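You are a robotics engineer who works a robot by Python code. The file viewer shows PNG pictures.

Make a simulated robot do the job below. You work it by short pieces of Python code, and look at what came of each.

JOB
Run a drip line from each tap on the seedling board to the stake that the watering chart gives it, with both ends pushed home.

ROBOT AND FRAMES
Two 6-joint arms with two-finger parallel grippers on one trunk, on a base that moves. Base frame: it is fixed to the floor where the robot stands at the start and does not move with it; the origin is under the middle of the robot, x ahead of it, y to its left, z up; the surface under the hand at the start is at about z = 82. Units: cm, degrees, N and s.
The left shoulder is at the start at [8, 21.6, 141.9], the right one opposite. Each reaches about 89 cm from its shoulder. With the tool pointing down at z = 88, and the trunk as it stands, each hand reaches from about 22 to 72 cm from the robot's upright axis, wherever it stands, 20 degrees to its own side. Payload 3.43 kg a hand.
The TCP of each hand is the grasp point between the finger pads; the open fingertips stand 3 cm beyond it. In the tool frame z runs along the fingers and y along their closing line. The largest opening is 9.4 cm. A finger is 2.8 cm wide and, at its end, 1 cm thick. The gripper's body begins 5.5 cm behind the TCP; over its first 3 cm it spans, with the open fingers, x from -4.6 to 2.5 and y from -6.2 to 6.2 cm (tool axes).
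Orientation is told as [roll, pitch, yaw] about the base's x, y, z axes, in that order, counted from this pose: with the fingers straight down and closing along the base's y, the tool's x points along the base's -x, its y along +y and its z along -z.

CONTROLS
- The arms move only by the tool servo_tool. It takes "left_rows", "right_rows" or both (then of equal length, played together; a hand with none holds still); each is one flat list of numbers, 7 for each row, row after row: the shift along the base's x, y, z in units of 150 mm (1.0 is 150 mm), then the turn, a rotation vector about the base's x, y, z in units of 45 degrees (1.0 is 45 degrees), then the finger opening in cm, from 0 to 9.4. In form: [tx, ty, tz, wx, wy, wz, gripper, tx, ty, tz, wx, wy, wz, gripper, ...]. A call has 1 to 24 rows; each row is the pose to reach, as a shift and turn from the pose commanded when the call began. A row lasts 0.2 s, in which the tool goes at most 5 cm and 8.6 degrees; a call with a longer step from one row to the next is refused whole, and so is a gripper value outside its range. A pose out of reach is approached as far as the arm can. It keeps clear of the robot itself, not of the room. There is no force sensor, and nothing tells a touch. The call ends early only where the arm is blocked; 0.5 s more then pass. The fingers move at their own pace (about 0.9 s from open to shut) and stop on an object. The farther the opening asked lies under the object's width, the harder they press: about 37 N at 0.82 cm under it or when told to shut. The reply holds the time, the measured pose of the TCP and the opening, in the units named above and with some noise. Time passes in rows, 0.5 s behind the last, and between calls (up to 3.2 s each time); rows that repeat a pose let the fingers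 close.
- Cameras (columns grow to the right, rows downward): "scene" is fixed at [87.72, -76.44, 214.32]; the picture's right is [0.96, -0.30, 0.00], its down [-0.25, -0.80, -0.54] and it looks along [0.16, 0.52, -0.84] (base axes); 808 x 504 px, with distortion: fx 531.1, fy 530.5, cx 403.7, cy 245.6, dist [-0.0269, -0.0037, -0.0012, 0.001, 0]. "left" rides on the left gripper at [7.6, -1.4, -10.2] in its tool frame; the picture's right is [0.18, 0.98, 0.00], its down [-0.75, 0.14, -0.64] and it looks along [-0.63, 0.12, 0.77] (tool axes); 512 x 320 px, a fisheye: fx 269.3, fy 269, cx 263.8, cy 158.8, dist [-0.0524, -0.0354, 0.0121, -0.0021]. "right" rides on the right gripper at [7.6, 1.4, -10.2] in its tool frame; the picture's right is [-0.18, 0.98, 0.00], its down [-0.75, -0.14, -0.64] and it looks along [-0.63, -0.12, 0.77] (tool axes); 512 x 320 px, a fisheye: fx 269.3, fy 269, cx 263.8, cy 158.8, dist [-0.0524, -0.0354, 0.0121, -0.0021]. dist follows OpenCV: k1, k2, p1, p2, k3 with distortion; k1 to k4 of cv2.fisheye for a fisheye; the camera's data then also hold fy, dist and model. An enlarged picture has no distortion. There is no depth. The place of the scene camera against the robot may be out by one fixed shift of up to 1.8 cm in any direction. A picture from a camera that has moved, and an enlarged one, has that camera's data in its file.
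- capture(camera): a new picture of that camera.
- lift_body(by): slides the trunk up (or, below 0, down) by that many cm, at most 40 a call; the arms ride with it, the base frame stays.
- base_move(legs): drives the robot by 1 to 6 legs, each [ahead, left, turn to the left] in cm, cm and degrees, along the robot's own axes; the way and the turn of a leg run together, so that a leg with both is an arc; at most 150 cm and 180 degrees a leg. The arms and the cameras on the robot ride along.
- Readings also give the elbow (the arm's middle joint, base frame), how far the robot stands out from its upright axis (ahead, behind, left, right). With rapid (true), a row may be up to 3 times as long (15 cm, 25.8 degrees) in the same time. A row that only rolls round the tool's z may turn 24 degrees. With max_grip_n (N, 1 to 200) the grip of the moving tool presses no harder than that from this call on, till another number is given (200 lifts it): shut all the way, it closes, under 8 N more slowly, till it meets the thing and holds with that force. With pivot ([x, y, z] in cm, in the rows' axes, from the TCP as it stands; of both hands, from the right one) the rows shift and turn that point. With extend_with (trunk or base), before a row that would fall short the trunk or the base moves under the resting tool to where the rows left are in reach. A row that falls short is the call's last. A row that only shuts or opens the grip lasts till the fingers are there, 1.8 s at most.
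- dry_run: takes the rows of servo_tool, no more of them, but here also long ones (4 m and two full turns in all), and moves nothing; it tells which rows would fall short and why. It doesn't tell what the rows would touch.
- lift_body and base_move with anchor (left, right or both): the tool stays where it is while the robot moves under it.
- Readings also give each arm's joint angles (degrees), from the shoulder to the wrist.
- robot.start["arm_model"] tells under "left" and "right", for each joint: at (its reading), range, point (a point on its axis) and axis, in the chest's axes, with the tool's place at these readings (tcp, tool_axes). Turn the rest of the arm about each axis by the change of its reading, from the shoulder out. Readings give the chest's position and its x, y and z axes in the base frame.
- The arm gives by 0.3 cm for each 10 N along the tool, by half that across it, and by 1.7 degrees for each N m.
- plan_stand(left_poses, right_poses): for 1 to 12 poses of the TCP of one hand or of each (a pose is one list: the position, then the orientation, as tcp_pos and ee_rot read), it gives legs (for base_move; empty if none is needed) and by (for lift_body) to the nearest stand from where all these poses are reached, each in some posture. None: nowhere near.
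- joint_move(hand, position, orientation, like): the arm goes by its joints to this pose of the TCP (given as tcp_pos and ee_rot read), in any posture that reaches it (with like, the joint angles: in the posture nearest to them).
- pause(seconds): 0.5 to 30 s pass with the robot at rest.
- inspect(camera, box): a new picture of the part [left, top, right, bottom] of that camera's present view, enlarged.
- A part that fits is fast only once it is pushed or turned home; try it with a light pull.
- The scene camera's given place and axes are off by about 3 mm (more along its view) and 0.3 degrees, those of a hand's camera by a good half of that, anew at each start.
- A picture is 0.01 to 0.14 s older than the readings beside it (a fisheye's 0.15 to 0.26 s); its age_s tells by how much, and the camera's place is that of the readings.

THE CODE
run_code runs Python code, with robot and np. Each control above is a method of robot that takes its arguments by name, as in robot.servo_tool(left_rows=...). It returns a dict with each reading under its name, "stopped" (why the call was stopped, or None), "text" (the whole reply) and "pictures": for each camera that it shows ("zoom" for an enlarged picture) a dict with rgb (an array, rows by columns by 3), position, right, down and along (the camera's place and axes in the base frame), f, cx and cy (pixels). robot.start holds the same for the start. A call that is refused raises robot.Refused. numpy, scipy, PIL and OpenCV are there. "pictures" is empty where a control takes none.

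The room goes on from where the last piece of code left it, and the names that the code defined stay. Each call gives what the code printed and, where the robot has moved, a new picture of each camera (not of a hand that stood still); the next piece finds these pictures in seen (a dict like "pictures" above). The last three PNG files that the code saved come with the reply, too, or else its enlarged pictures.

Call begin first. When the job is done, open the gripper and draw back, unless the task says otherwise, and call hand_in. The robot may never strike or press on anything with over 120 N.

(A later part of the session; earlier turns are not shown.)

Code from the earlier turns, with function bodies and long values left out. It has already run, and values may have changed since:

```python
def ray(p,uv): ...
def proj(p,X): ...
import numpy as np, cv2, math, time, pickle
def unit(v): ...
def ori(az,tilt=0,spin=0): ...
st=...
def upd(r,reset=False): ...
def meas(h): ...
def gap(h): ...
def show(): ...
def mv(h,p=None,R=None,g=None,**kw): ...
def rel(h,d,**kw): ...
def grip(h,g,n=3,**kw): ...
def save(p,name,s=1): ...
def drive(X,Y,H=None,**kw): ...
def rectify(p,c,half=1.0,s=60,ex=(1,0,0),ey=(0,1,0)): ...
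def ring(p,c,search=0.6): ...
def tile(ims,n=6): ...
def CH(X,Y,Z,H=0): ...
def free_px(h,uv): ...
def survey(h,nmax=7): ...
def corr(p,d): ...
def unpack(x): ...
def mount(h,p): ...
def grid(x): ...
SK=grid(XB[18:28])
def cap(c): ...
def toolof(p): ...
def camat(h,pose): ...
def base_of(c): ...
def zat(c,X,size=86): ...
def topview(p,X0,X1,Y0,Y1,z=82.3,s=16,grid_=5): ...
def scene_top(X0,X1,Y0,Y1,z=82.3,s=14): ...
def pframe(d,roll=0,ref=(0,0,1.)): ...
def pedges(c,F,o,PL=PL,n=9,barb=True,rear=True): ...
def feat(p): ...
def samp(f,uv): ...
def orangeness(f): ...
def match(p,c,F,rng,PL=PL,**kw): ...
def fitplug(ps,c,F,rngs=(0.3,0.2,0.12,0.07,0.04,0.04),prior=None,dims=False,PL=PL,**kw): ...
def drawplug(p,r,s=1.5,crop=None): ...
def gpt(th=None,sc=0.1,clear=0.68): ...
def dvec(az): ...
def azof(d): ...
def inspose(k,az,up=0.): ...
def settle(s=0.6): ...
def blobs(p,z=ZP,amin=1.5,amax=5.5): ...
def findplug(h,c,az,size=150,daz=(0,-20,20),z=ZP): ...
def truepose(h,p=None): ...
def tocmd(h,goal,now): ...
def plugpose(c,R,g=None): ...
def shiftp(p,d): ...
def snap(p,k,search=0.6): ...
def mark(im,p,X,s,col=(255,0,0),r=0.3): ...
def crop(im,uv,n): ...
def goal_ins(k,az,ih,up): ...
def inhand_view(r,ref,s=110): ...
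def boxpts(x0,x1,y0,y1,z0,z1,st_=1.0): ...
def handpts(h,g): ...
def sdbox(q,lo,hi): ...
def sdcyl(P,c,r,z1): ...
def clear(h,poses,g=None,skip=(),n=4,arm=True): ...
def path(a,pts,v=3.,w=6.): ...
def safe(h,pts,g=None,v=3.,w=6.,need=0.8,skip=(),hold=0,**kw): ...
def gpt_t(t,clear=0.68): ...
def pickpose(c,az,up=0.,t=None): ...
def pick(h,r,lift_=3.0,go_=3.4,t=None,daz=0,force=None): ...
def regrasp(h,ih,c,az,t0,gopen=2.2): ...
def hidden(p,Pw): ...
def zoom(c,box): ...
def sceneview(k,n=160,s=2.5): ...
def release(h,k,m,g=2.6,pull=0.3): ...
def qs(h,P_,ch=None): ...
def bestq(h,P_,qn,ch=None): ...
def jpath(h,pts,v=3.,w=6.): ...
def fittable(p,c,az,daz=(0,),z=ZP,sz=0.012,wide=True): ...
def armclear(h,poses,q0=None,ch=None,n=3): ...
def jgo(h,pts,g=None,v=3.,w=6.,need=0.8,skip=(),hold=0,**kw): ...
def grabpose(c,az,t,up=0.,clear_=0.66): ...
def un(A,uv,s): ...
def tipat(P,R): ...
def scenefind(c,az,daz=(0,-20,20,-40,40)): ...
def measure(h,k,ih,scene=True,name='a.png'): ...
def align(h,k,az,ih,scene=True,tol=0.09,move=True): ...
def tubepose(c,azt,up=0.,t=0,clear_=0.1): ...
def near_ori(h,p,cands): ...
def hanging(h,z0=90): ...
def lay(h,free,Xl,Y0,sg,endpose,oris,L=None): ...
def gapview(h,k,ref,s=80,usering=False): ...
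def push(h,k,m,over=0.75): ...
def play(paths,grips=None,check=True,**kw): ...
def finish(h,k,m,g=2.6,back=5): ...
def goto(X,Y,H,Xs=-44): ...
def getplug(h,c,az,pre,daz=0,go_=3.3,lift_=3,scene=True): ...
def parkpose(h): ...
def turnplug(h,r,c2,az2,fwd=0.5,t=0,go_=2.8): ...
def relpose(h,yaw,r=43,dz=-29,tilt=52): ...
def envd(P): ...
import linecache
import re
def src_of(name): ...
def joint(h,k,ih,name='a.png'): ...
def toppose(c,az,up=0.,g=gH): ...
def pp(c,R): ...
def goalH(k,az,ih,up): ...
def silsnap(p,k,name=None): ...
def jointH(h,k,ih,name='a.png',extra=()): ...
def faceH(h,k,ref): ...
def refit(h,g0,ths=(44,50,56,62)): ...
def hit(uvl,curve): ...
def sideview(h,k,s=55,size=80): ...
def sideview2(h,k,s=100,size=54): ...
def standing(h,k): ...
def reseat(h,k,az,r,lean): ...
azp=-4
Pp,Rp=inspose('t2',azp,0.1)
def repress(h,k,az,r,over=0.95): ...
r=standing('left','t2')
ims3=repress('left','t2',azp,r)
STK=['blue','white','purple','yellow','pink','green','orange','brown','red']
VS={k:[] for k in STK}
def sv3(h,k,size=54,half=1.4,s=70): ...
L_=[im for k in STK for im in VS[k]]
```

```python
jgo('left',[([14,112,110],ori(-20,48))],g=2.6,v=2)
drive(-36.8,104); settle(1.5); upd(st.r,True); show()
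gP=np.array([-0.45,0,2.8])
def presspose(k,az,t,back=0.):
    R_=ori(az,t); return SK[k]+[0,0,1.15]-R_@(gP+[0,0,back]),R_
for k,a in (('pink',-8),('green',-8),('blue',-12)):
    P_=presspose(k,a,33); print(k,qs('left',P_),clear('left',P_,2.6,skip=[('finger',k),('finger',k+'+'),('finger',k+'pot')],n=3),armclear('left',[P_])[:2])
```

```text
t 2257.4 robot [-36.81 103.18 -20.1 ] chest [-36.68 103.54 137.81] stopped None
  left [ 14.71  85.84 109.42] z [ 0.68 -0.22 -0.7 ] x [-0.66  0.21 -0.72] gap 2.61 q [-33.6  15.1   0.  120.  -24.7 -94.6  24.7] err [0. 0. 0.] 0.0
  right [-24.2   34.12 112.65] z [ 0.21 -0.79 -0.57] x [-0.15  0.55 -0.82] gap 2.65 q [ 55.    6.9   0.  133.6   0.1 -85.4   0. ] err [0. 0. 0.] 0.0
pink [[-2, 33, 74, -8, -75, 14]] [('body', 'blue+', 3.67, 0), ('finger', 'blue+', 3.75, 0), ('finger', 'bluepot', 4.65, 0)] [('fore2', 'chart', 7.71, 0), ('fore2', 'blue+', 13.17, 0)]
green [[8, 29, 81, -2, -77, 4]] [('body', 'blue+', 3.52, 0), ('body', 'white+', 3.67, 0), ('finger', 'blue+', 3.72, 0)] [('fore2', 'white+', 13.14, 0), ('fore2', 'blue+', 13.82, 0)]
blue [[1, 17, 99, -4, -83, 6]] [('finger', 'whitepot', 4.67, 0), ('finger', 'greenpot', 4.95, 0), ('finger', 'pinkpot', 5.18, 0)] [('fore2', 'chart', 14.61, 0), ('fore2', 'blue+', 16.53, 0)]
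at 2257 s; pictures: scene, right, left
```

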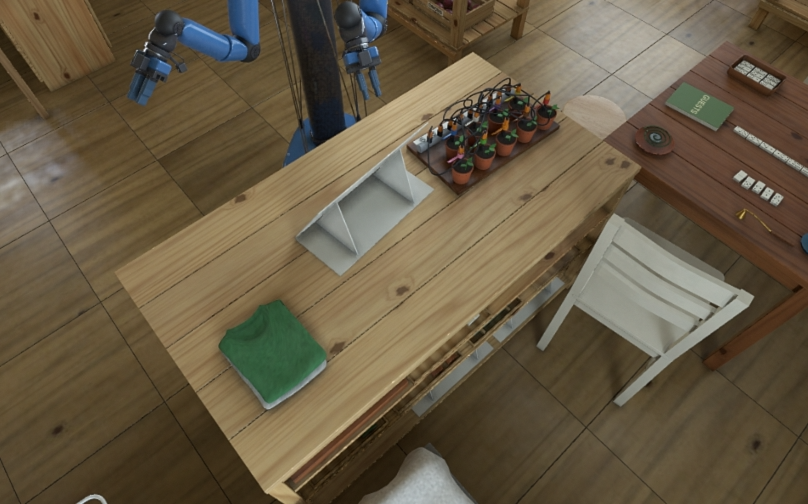

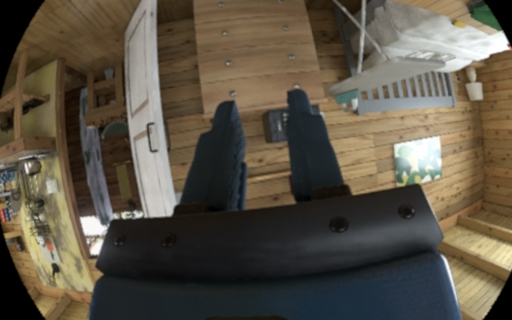

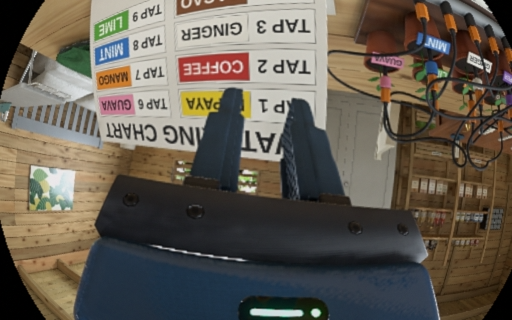

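```python
k='pink'; az_=-10; t_=33
jgo('left',[([19,100,112],ori(-10,42)),presspose(k,az_,t_,13)],v=2,w=5)
jgo('left',[presspose(k,az_,t_,4)],v=1.0,hold=2); settle(0.8)
r=standing('left',k); save(np.rot90(drawplug(r['p'],r,1),2).copy(),'a.png'); save(zoom('scene',[390,70,530,185]),'b.png')
```

```text
pink c-SK [ 0.12 -0.09  1.19] lean [-1.7 -0.7] q 0.50 in tool [-0.51  0.13  7.14]
at 2265 s; pictures: scene, left, a.png, b.png
```

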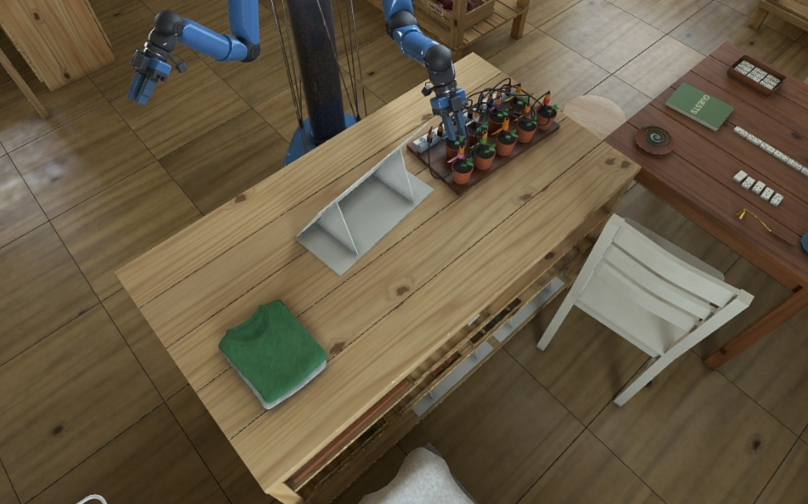

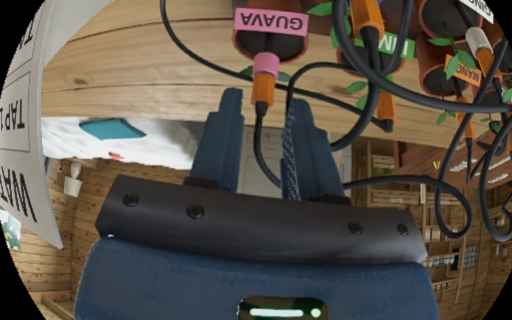

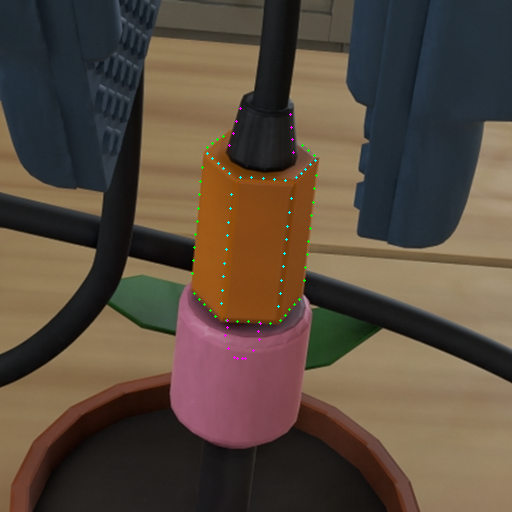

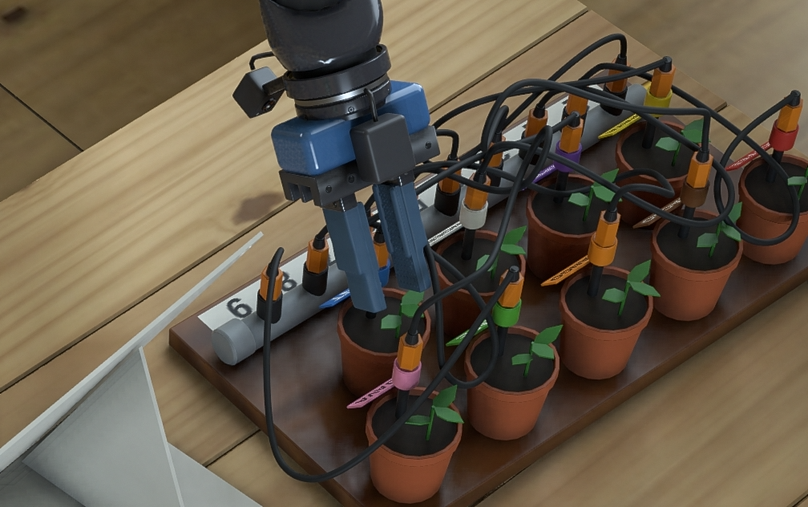

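```python
def press(h,k,az,t,r,over=1.0,look=False):
    sk=[('finger',k+'+'),('finger',k),('body',k+'+')]
    G=tocmd(h,presspose(k,az,t),truepose(h,r['p']))
    safe(h,[G],v=0.6,hold=2,need=0.3,skip=sk); settle(0.6)
    r=standing(h,k); dl=r['g']-gP
    if 0.22<np.abs(dl).max()<0.7 and r['q']>0.3: rel(h,meas(h)[1]@dl*0.7,hold=2); settle(0.5); r=standing(h,k)
    if look: save(np.rot90(drawplug(r['p'],r,1),2).copy(),'a.png'); return r
    return press2(h,k,over)
def press2(h,k,over=1.0):
    a_=sideview2(h,k,size=70)
    grip(h,0,n=1); settle(0.6); print('gap',gap(h))
    if not 1.15<gap(h)<1.6: grip(h,2.6,n=1); raise RuntimeError('odd grip')
    a0=sideview2(h,k,size=70); p1=st.cmd[h][0].copy(); z0=meas(h)[0][2]
    mv(h,p1-[0,0,over],v=0.2,hold=3); settle(0.5); dz=z0-meas(h)[0][2]; print('lag',meas(h)[0]-st.cmd[h][0],'went down',round(dz,2)); a1=sideview2(h,k,size=70)
    mv(h,p1-[0,0,max(dz,0)+0.22],v=0.25,hold=1); grip(h,2.6,n=1); settle(0.8); a2=sideview2(h,k,size=70)
    save(tile([a_,a0,a1,a2],4),'b.png')
press('left',k,az_,t_,r,over=1.05)
```

```text
pink c-SK [ 0.02 -0.01  1.19] lean [-0.7 -0.3] q 0.55 in tool [-0.45  0.07  2.63]
gap 1.37
lag [ 0.01 -0.08  0.92] went down 0.09
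at 2274 s; pictures: scene, left, b.png
```

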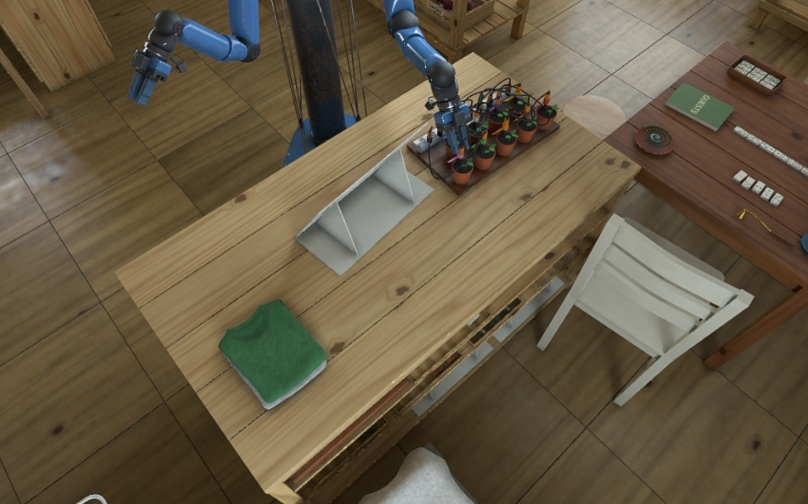

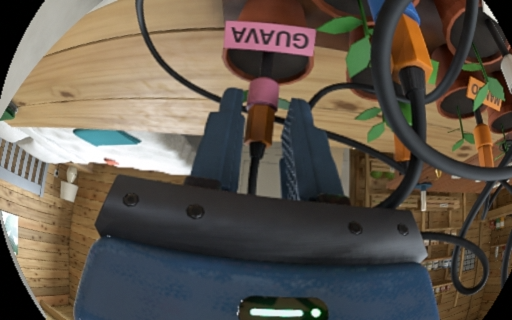

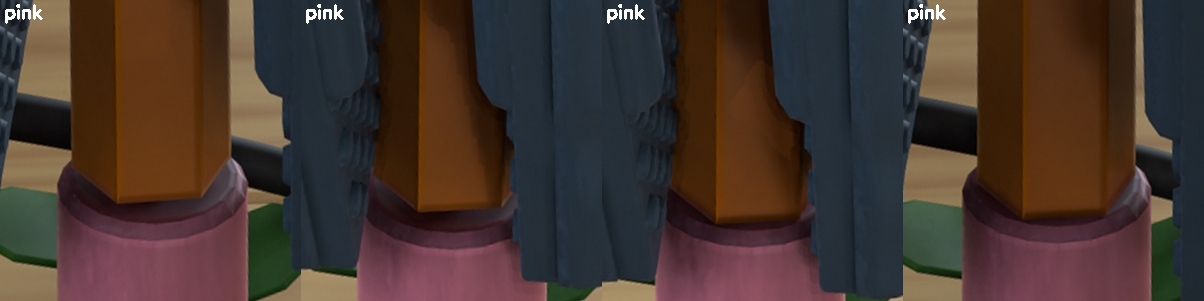

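```python
R=st.cmd['left'][1]; rel('left',-R[:,2]*6,v=0.8); rel('left',-R[:,2]*8+[-3,0,0],v=1.5)
k='green'; az_=-3; t_=33
P13=presspose(k,az_,t_,13)
jgo('left',[(P13[0]+[-4,-2,1],P13[1]),P13],v=1.5,w=4); settle(0.5); save(zoom('scene',[400,40,560,180]),'c.png')
jgo('left',[presspose(k,az_,t_,4)],v=0.9,hold=2); settle(0.8)
r=standing('left',k); save(np.rot90(drawplug(r['p'],r,1),2).copy(),'a.png'); save(zoom('scene',[410,60,550,175]),'b.png')
```

```text
green c-SK [-0.   -0.03  1.15] lean [-5.2 -0.1] q 0.50 in tool [-0.56  0.14  6.99]
at 2284 s; pictures: scene, left, c.png, a.png, b.png
```

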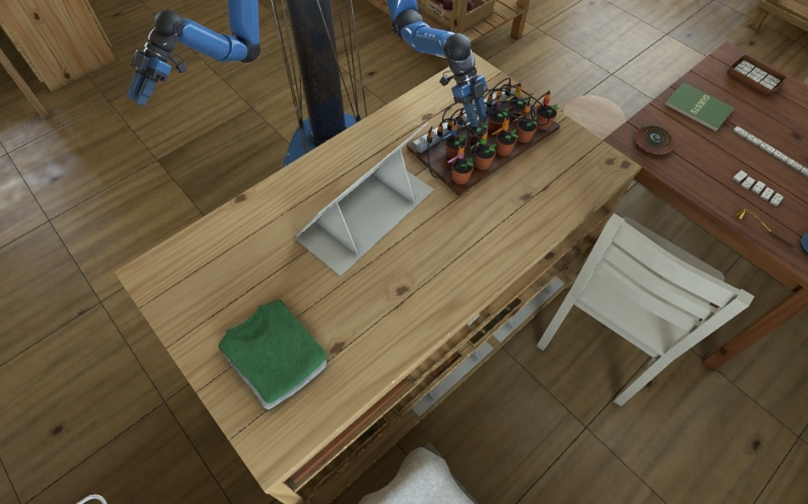

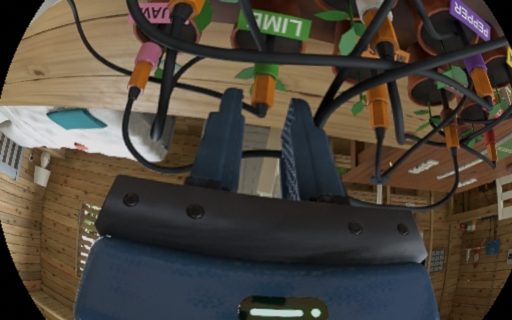

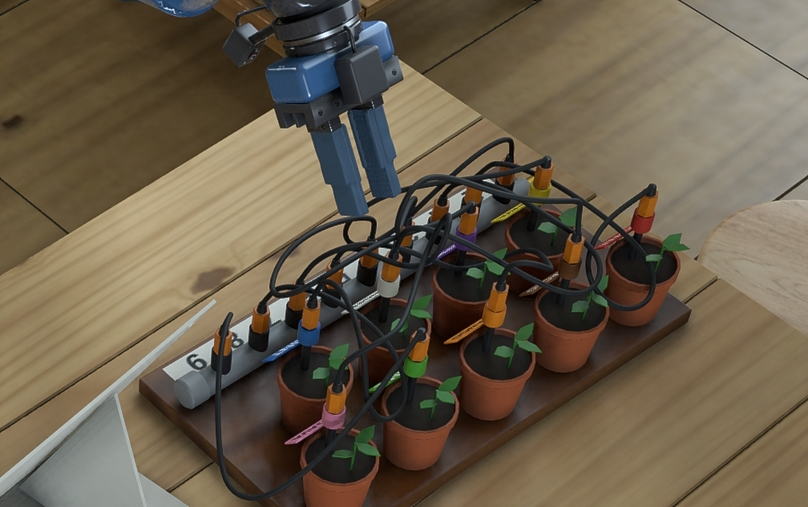

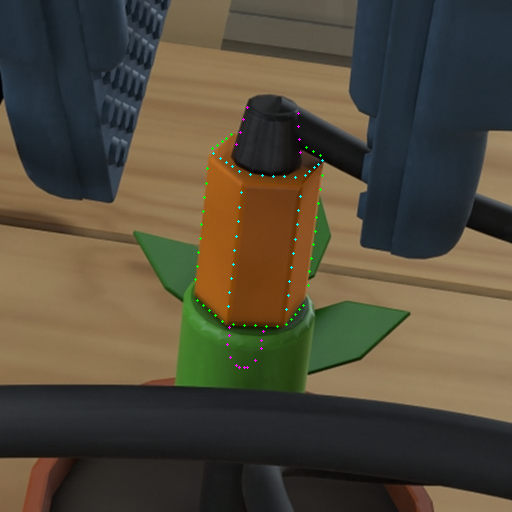

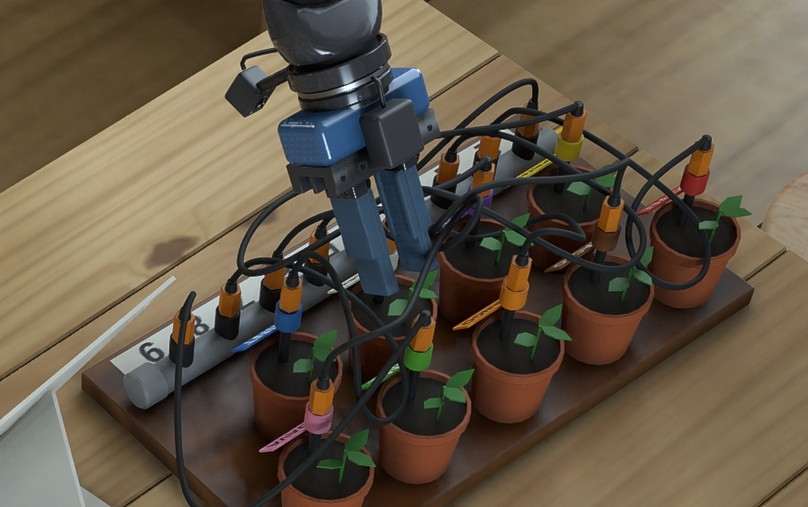

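```python
press('left',k,az_,t_,r,over=1.05)
save(zoom('scene',[410,60,550,175]),'a.png')
```

```text
green c-SK [-0.   -0.    1.09] lean [-2.3 -0.1] q 0.36 in tool [-0.21 -0.12  2.62]
green c-SK [-0.06 -0.09  1.06] lean [-9.3 -1.2] q 0.26 in tool [-0.35 -0.06  2.77]
gap 1.36
lag [ 0.03 -0.16  1.01] went down 0.02
at 2295 s; pictures: scene, left, b.png, a.png
```

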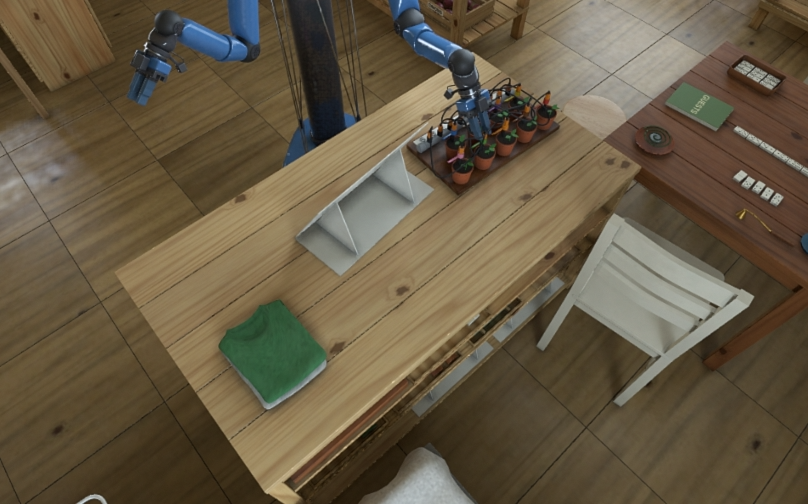

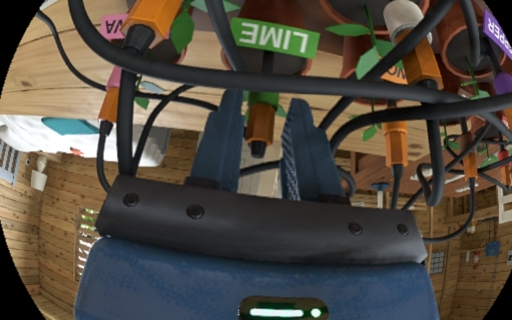

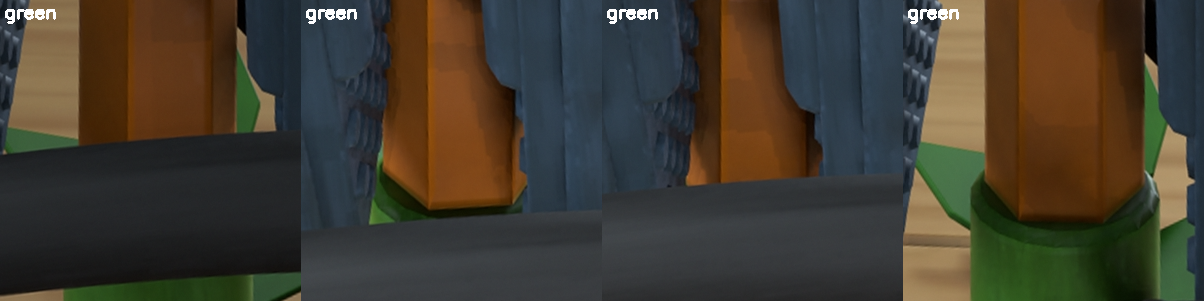

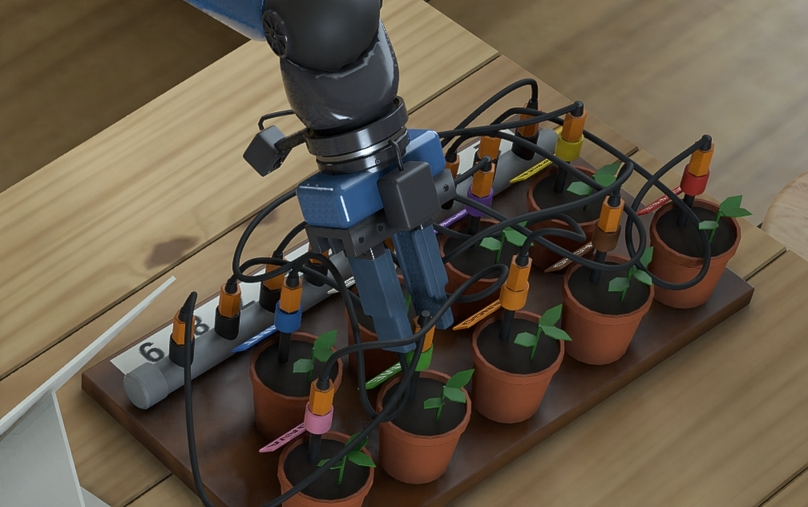

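```python
R=st.cmd['left'][1]; rel('left',-R[:,2]*5,v=0.7); settle(0.5); save(zoom('scene',[400,45,560,175]),'a.png')
rel('left',-R[:,2]*8,v=1.0); settle(0.8); save(zoom('scene',[400,35,570,175]),'b.png')
```

```text
at 2300 s; pictures: scene, left, a.png, b.png
```

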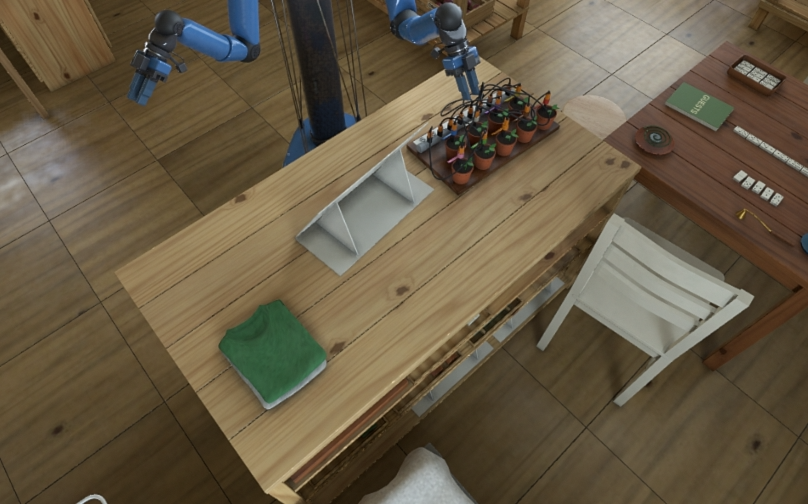

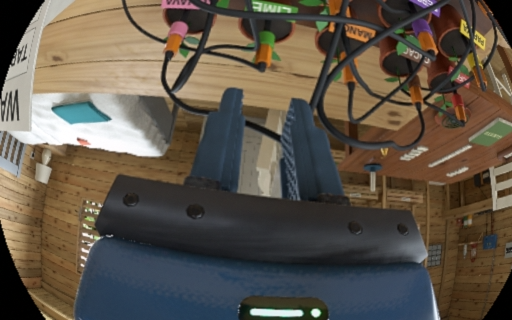

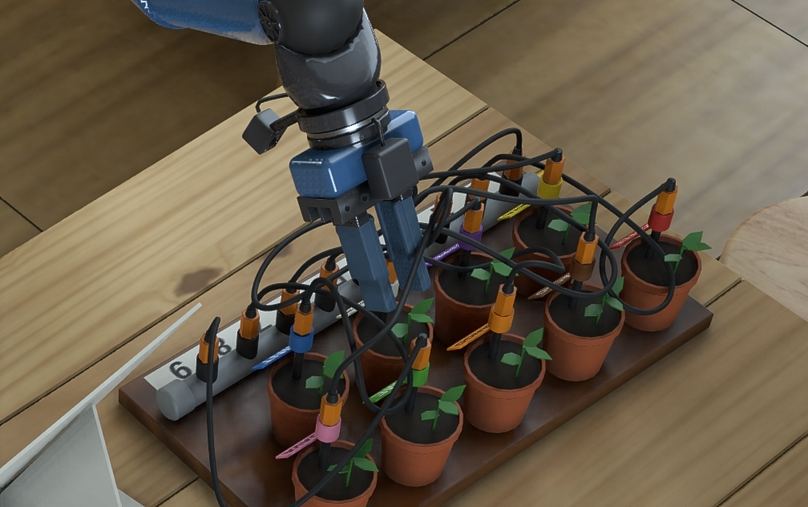

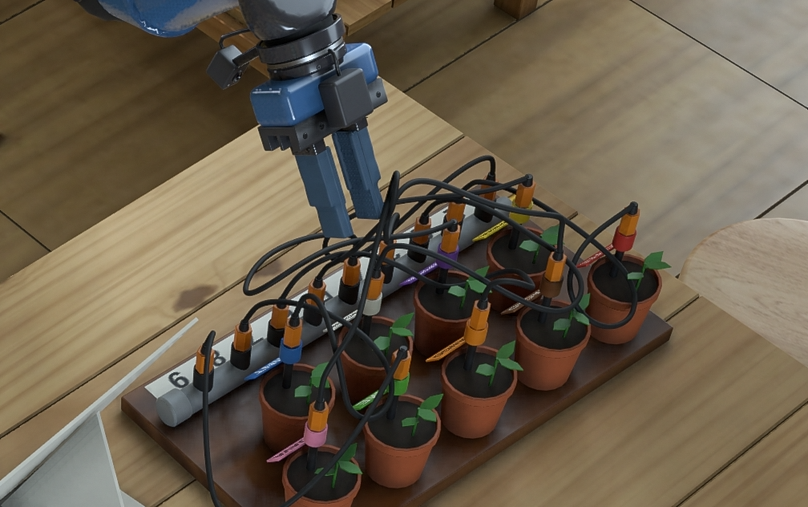

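```python
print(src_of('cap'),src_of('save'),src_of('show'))
show()
a=robot.capture(camera='scene')['pictures']['scene']; b=robot.capture(camera='left')['pictures']['left']
save(a['rgb'],'a.png'); save(cv2.resize(np.rot90(b['rgb'],2).copy(),None,fx=2,fy=2),'b.png')
k='blue'; az_=-12; t_=33
for bk in (13,8,4,0): print(bk,presspose(k,az_,t_,bk)[0],qs('left',presspose(k,az_,t_,bk)),clear('left',presspose(k,az_,t_,bk),2.6))
```

```text
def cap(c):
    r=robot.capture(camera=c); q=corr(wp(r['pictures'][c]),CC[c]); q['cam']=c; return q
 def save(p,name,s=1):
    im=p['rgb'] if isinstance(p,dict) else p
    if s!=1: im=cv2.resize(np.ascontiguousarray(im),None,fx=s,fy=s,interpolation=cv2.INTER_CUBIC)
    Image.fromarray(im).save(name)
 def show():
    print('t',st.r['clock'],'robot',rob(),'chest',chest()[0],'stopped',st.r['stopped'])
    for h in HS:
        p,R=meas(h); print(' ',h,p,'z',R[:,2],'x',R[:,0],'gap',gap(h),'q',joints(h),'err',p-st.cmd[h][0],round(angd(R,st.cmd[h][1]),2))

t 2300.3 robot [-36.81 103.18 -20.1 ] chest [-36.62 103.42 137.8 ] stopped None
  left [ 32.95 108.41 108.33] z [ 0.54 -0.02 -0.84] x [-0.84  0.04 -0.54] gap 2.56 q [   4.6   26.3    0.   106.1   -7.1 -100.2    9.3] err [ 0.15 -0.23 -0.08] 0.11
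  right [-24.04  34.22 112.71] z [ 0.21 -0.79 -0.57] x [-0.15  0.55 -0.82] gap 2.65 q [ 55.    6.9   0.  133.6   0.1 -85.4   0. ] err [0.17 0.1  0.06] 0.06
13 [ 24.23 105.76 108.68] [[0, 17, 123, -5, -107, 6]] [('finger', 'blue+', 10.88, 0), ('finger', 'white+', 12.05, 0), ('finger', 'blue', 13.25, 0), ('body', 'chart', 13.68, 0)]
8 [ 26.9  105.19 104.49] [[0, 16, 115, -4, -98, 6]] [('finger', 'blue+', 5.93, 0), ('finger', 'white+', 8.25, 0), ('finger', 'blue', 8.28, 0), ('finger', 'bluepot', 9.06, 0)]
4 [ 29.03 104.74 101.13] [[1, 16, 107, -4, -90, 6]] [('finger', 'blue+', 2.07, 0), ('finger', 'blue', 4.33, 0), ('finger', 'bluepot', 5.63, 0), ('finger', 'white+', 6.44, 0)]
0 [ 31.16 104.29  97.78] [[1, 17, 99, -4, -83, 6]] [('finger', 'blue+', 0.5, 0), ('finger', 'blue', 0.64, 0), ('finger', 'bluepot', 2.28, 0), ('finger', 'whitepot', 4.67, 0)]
at 2300 s; pictures: a.png, b.png
```

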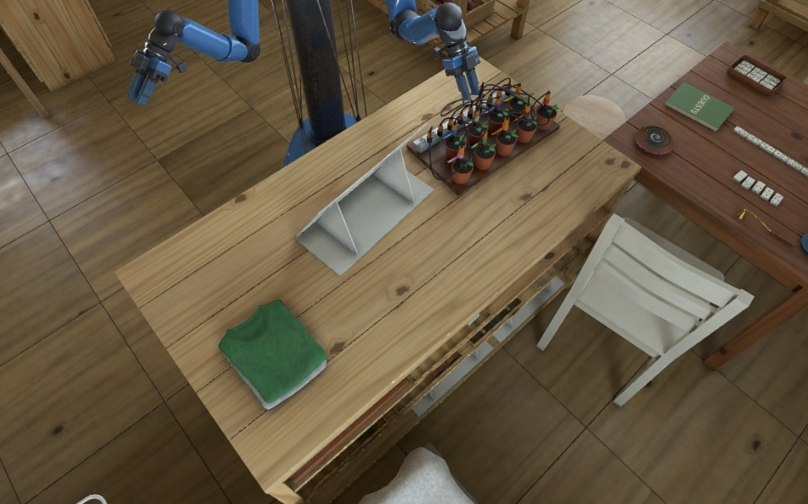

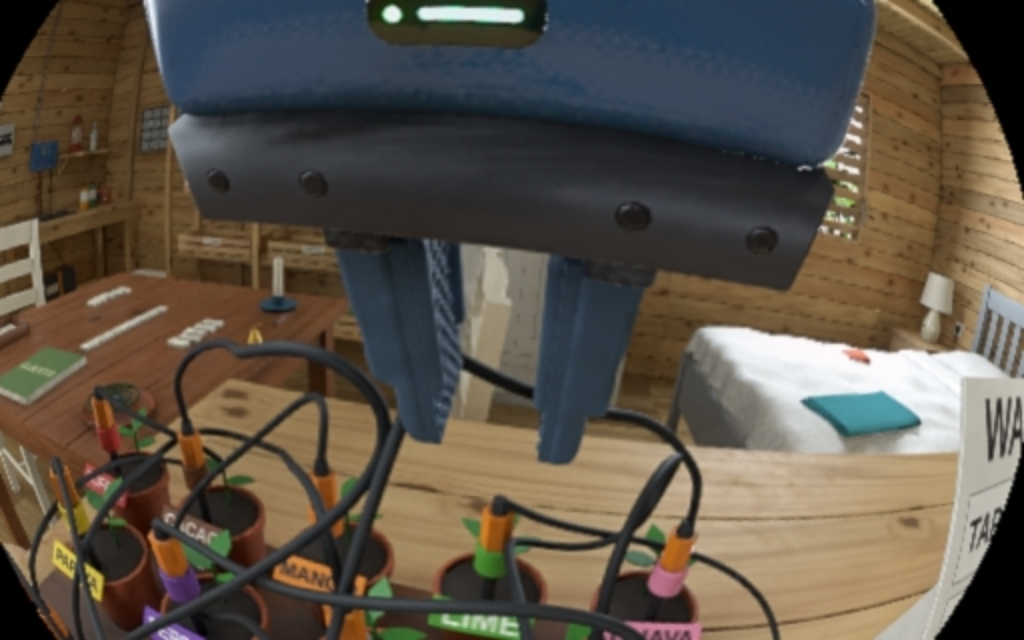

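```python
h='left'
p,R=st.cmd[h]
mv(h,p-R[:,2]*4,hold=1)
jgo(h,[presspose(k,az_,t_,13)],hold=2); settle(0.8); show()
b=cap('left'); save(np.rot90(b['rgb'],2).copy(),'b.png',2)
z=zat('left',SK['blue']+[0,0,1.5],150); save(np.rot90(z['rgb'],2).copy(),'a.png')
```

```text
t 2303.4 robot [-36.81 103.18 -20.1 ] chest [-36.69 103.35 137.8 ] stopped None
  left [ 24.48 105.54 108.57] z [ 0.53 -0.12 -0.84] x [-0.82  0.17 -0.55] gap 2.56 q [  -0.2   16.9    0.   122.2   -4.4 -106.2    5.9] err [ 0.24 -0.22 -0.11] 0.35
  right [-24.05  34.23 112.71] z [ 0.21 -0.79 -0.57] x [-0.15  0.55 -0.82] gap 2.65 q [ 55.    6.9   0.  133.6   0.1 -85.4   0. ] err [0.15 0.11 0.06] 0.06
at 2303 s; pictures: scene, left, b.png, a.png
```

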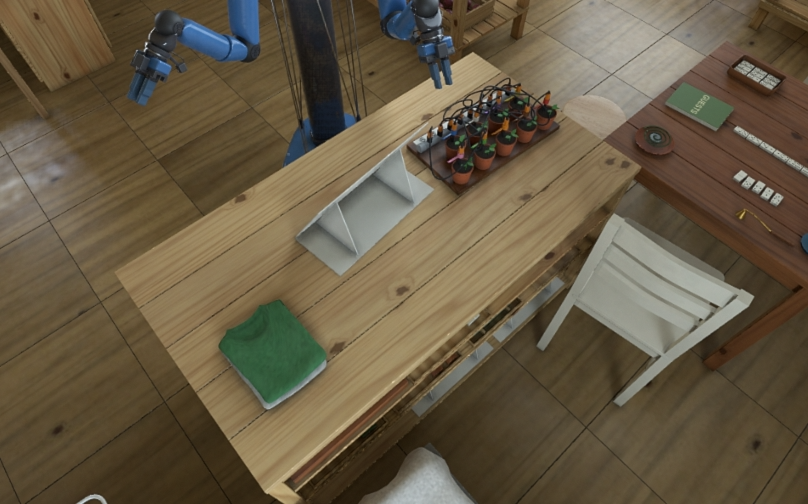

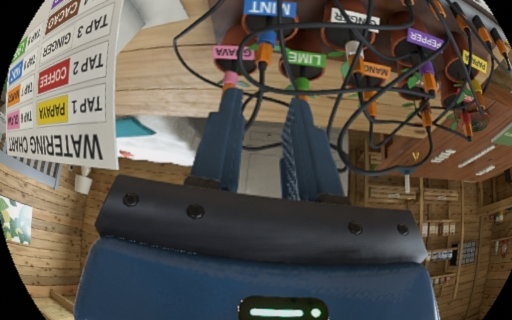

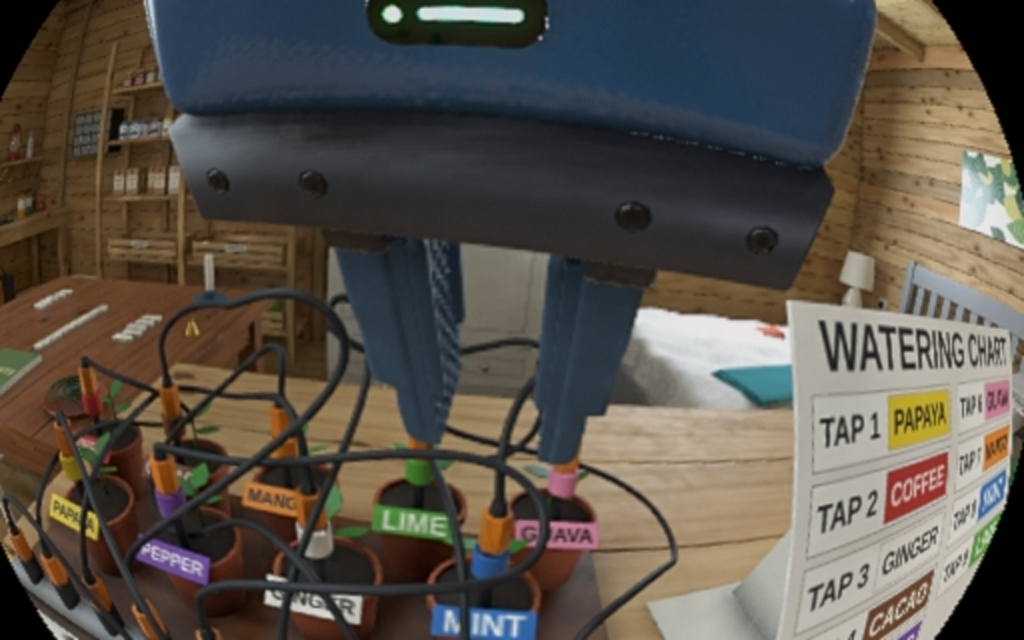

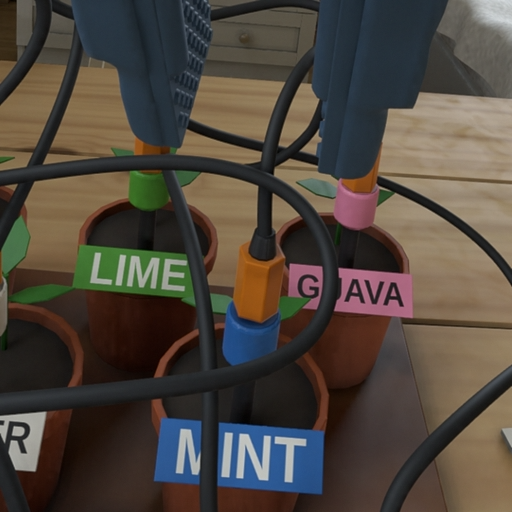

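```python
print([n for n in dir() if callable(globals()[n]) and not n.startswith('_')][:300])
V1=zat('left',SK['blue']+[0,0,1.5],220)
P0=presspose(k,az_,t_,13)
safe(h,[(P0[0]+[-2,-3.5,-2.5],P0[1])],hold=2); settle(0.8)
V2=zat('left',SK['blue']+[0,0,1.5],220)
safe(h,[(P0[0]+[-3,2.5,-3.5],P0[1])],hold=2); settle(0.8)
V3=zat('left',SK['blue']+[0,0,1.5],220)
save(np.rot90(V1['rgb'],2).copy(),'a.png',1.5);save(np.rot90(V2['rgb'],2).copy(),'b.png',1.5);save(np.rot90(V3['rgb'],2).copy(),'c.png',1.5)
print(V1['rgb'].shape)
```

```text
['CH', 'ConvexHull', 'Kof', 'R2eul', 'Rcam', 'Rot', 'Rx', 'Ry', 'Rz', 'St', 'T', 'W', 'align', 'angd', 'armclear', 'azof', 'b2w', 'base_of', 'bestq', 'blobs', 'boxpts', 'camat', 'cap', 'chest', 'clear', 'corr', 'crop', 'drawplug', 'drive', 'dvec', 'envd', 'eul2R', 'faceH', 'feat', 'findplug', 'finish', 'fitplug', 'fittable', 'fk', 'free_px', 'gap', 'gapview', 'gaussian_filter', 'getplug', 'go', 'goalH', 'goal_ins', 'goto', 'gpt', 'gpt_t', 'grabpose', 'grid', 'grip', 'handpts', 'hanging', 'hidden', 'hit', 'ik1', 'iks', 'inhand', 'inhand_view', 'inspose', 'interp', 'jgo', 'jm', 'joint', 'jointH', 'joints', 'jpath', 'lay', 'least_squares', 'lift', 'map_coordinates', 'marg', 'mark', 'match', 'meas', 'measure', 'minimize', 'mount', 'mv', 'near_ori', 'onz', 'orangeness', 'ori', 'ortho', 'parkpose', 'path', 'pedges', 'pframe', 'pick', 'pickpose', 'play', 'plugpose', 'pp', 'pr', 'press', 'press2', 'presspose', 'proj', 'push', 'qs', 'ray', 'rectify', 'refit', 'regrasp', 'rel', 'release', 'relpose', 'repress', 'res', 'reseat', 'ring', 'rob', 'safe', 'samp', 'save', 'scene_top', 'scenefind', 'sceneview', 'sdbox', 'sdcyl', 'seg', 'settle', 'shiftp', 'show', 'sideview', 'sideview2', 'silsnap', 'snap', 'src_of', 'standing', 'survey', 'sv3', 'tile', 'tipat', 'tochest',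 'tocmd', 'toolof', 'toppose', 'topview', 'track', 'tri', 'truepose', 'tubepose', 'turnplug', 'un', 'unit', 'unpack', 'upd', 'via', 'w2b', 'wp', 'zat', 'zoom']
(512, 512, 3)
at 2307 s; pictures: scene, left, a.png, b.png, c.png
```

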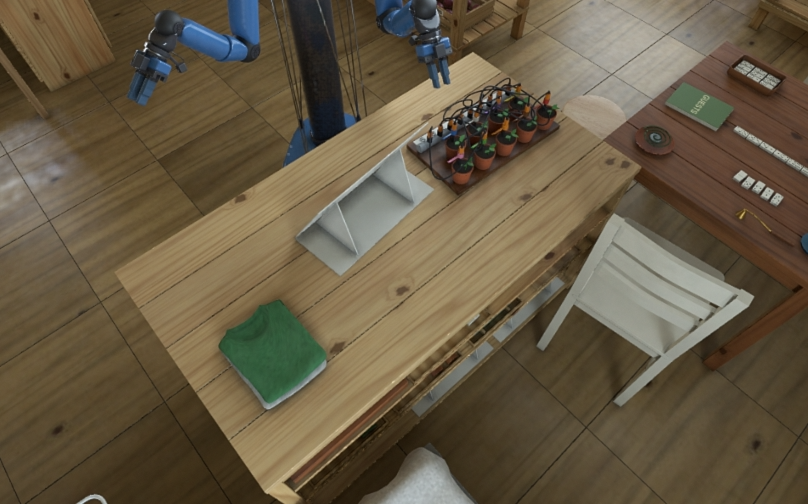

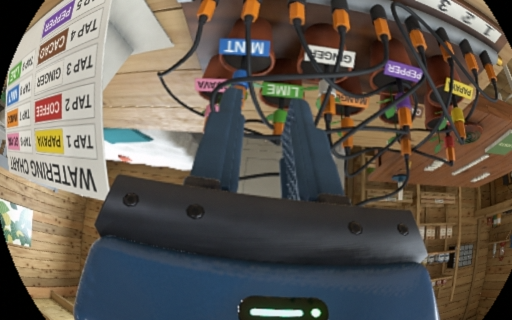

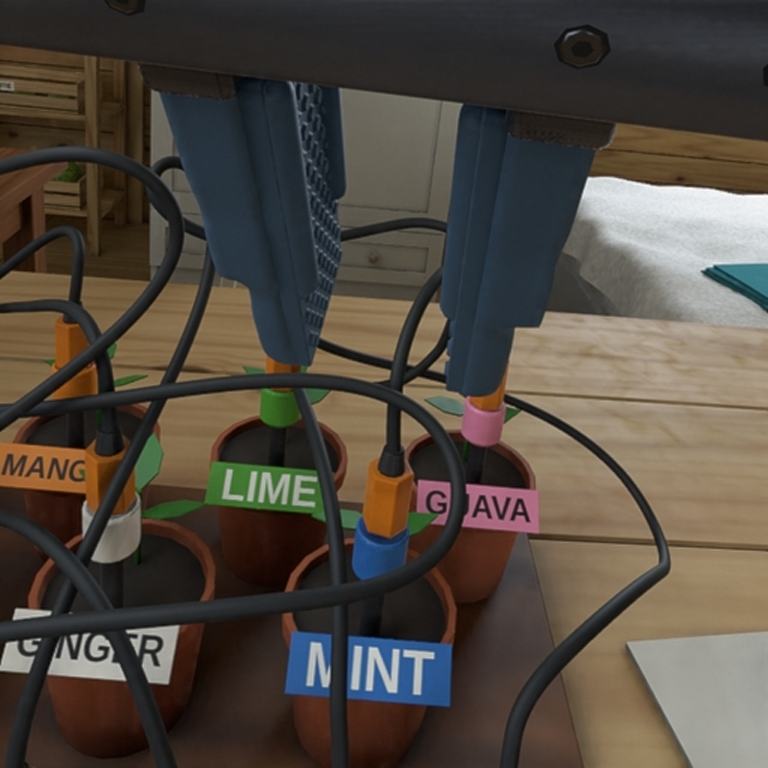

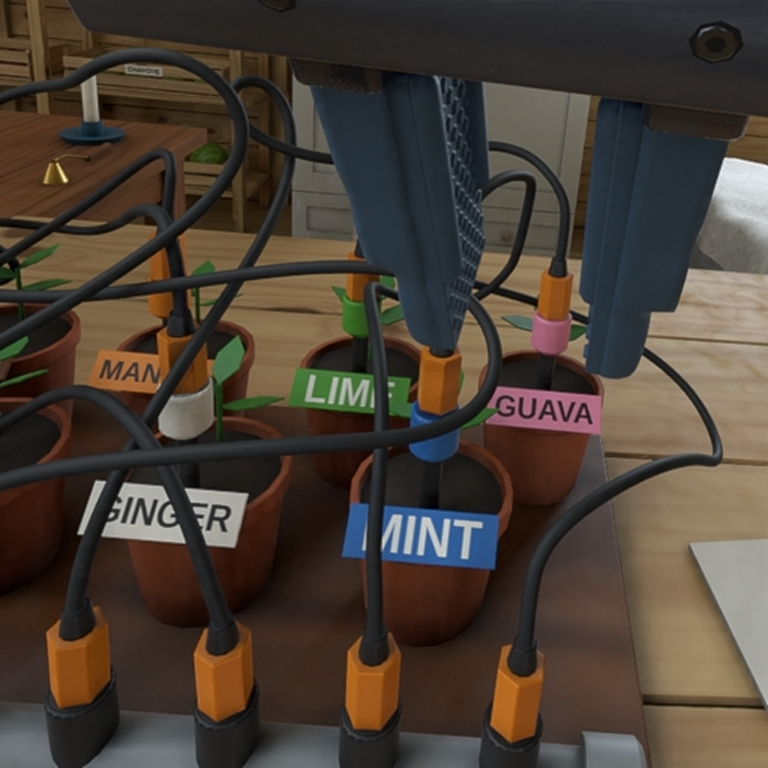

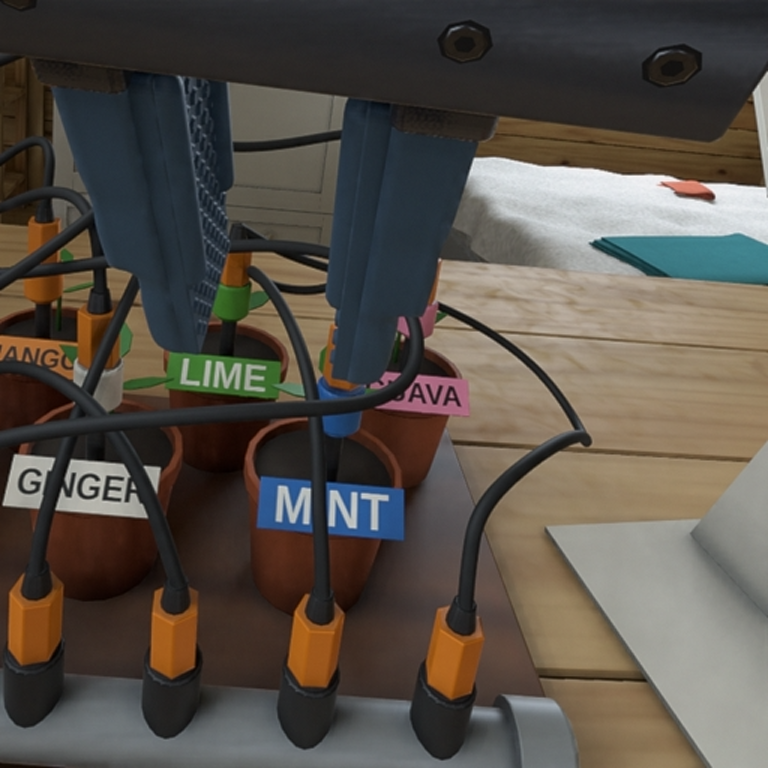

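```python
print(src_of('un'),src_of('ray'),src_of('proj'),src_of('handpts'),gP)
def U(pts,s=1.5): return 511-((np.array(pts,float)+0.5)/s-0.5)
def dens(P,n=12):
    return np.vstack([np.linspace(P[i],P[i+1],n,endpoint=False) for i in range(len(P)-1)]+[P[-1:]])
def curve3(V,Ls):
    out=[]
    D=[dens(U(L)) for L in Ls]
    for uv in U(Ls[0]):
        d=ray(V[0],uv); d=np.ravel(d[1] if isinstance(d,tuple) else d); ts=np.arange(8,45,0.05); X=V[0]['position']+ts[:,None]*d
        e=sum(np.min(np.linalg.norm(proj(V[i],X)[:,None]-D[i][None],axis=2),1)**2 for i in range(1,len(V)))
        j=np.argmin(e); out.append(np.r_[X[j],np.sqrt(e[j])])
    return np.array(out)
LP=curve3([V1,V2,V3],[[(100,400),(200,388),(300,381),(370,388),(420,412),(450,455),(457,500),(440,550),(400,580),(340,595),(250,607),(150,617),(50,625)],
 [(0,296),(100,290),(200,279),(300,270),(380,268),(440,278),(480,305),(495,350),(480,398),(440,427),(380,440),(280,447),(180,455),(80,465),(0,478)],
 [(0,272),(100,264),(230,246),(320,252),(380,275),(410,310),(416,350),(400,385),(350,403),(280,410),(180,415),(80,425),(0,438)]])
print(LP)
L8=curve3([V1,V2,V3],[[(340,760),(340,680),(340,600),(333,500),(318,430),(300,390)],[(374,640),(374,500),(380,400),(378,330),(372,290),(395,297)],[(321,600),(318,480),(312,390),(292,320),(255,272)]])
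print(L8)
```

```text
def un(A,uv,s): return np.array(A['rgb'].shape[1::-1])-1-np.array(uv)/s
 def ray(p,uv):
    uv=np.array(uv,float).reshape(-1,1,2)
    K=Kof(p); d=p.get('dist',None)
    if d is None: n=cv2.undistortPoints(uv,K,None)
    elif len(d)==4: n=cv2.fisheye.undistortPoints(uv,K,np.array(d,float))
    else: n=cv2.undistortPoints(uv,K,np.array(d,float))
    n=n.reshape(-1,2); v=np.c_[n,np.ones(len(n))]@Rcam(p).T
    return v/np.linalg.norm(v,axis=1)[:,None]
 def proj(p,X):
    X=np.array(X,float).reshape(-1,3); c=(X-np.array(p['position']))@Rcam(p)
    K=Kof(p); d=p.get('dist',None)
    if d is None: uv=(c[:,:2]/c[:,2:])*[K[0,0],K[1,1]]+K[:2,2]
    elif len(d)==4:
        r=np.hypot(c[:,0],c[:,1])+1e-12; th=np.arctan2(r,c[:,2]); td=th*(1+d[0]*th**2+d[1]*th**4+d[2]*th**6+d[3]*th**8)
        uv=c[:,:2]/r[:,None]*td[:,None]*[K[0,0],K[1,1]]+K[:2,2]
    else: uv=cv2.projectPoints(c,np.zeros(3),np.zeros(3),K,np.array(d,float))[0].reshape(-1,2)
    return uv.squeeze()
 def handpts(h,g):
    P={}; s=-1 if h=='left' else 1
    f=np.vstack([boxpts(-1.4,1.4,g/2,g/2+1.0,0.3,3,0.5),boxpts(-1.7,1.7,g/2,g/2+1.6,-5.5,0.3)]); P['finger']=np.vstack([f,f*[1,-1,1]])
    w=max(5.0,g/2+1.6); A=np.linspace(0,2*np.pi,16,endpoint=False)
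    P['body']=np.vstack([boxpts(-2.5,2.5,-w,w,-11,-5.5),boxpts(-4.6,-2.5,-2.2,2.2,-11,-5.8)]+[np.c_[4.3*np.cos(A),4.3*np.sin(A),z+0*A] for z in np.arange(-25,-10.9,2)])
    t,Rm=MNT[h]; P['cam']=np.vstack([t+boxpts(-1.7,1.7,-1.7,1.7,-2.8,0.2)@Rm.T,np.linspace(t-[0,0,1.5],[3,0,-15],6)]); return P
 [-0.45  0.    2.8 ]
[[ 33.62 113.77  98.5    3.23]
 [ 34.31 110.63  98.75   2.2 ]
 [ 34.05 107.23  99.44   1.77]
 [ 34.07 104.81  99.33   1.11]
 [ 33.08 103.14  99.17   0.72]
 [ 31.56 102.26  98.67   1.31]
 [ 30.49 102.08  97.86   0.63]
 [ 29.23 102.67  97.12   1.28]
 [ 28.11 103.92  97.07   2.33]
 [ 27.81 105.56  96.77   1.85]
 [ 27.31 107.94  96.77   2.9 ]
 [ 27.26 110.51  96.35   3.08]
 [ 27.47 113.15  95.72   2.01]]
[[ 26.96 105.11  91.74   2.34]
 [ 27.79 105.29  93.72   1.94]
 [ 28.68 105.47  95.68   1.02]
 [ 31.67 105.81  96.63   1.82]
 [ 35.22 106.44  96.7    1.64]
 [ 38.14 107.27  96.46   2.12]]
at 2307 s; pictures: none, as the robot has not moved
```

```python
az_=-2; t_=33
for bk in (10,4,0): print(bk,presspose(k,az_,t_,bk)[0],qs('left',presspose(k,az_,t_,bk)),clear('left',presspose(k,az_,t_,bk),2.2))
jgo(h,[presspose(k,az_,t_,10)],g=1.2,hold=2); settle(0.5)
safe(h,[presspose(k,az_,t_,5.0)],v=1.2,hold=2); settle(0.8)
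r=standing(h,k)
z=zat('left',SK['blue']+[0,0,1.5],190); save(np.rot90(z['rgb'],2).copy(),'a.png',1.5)
show()
```

```text
10 [ 25.67 104.15 106.17] [[-4, 17, 116, -12, -102, 16]] [('finger', 'blue+', 7.88, 0), ('finger', 'blue', 10.24, 0), ('finger', 'white+', 10.53, 0), ('finger', 'bluepot', 10.98, 0)]
4 [ 28.94 104.03 101.13] [[-3, 17, 106, -11, -91, 17]] [('finger', 'blue+', 2.0, 0), ('finger', 'blue', 4.29, 0), ('finger', 'bluepot', 5.63, 0), ('finger', 'white+', 6.99, 0)]
0 [ 31.12 103.96  97.78] [[-2, 18, 98, -11, -84, 18]] [('finger', 'blue+', 0.3, 0), ('finger', 'blue', 0.5, 0), ('finger', 'bluepot', 2.33, 0), ('finger', 'pinkpot', 4.97, 0)]
blue c-SK [ 0.09 -0.1   1.23] lean [-6.8  0.2] q 0.57 in tool [-0.53  0.    7.81]
t 2311.1 robot [-36.81 103.18 -20.1 ] chest [-36.72 103.56 137.91] stopped None
  left [ 28.41 103.96 101.95] z [ 0.55 -0.02 -0.84] x [-0.84  0.03 -0.55] gap 1.18 q [ -3.   16.9   0.  107.5 -11.3 -92.9  17. ] err [ 0.01 -0.09 -0.02] 0.36
  right [-24.06  34.22 112.71] z [ 0.21 -0.79 -0.57] x [-0.15  0.55 -0.82] gap 2.65 q [ 55.    6.9   0.  133.6   0.1 -85.4   0. ] err [0.14 0.1  0.06] 0.06
at 2311 s; pictures: scene, left, a.png
```

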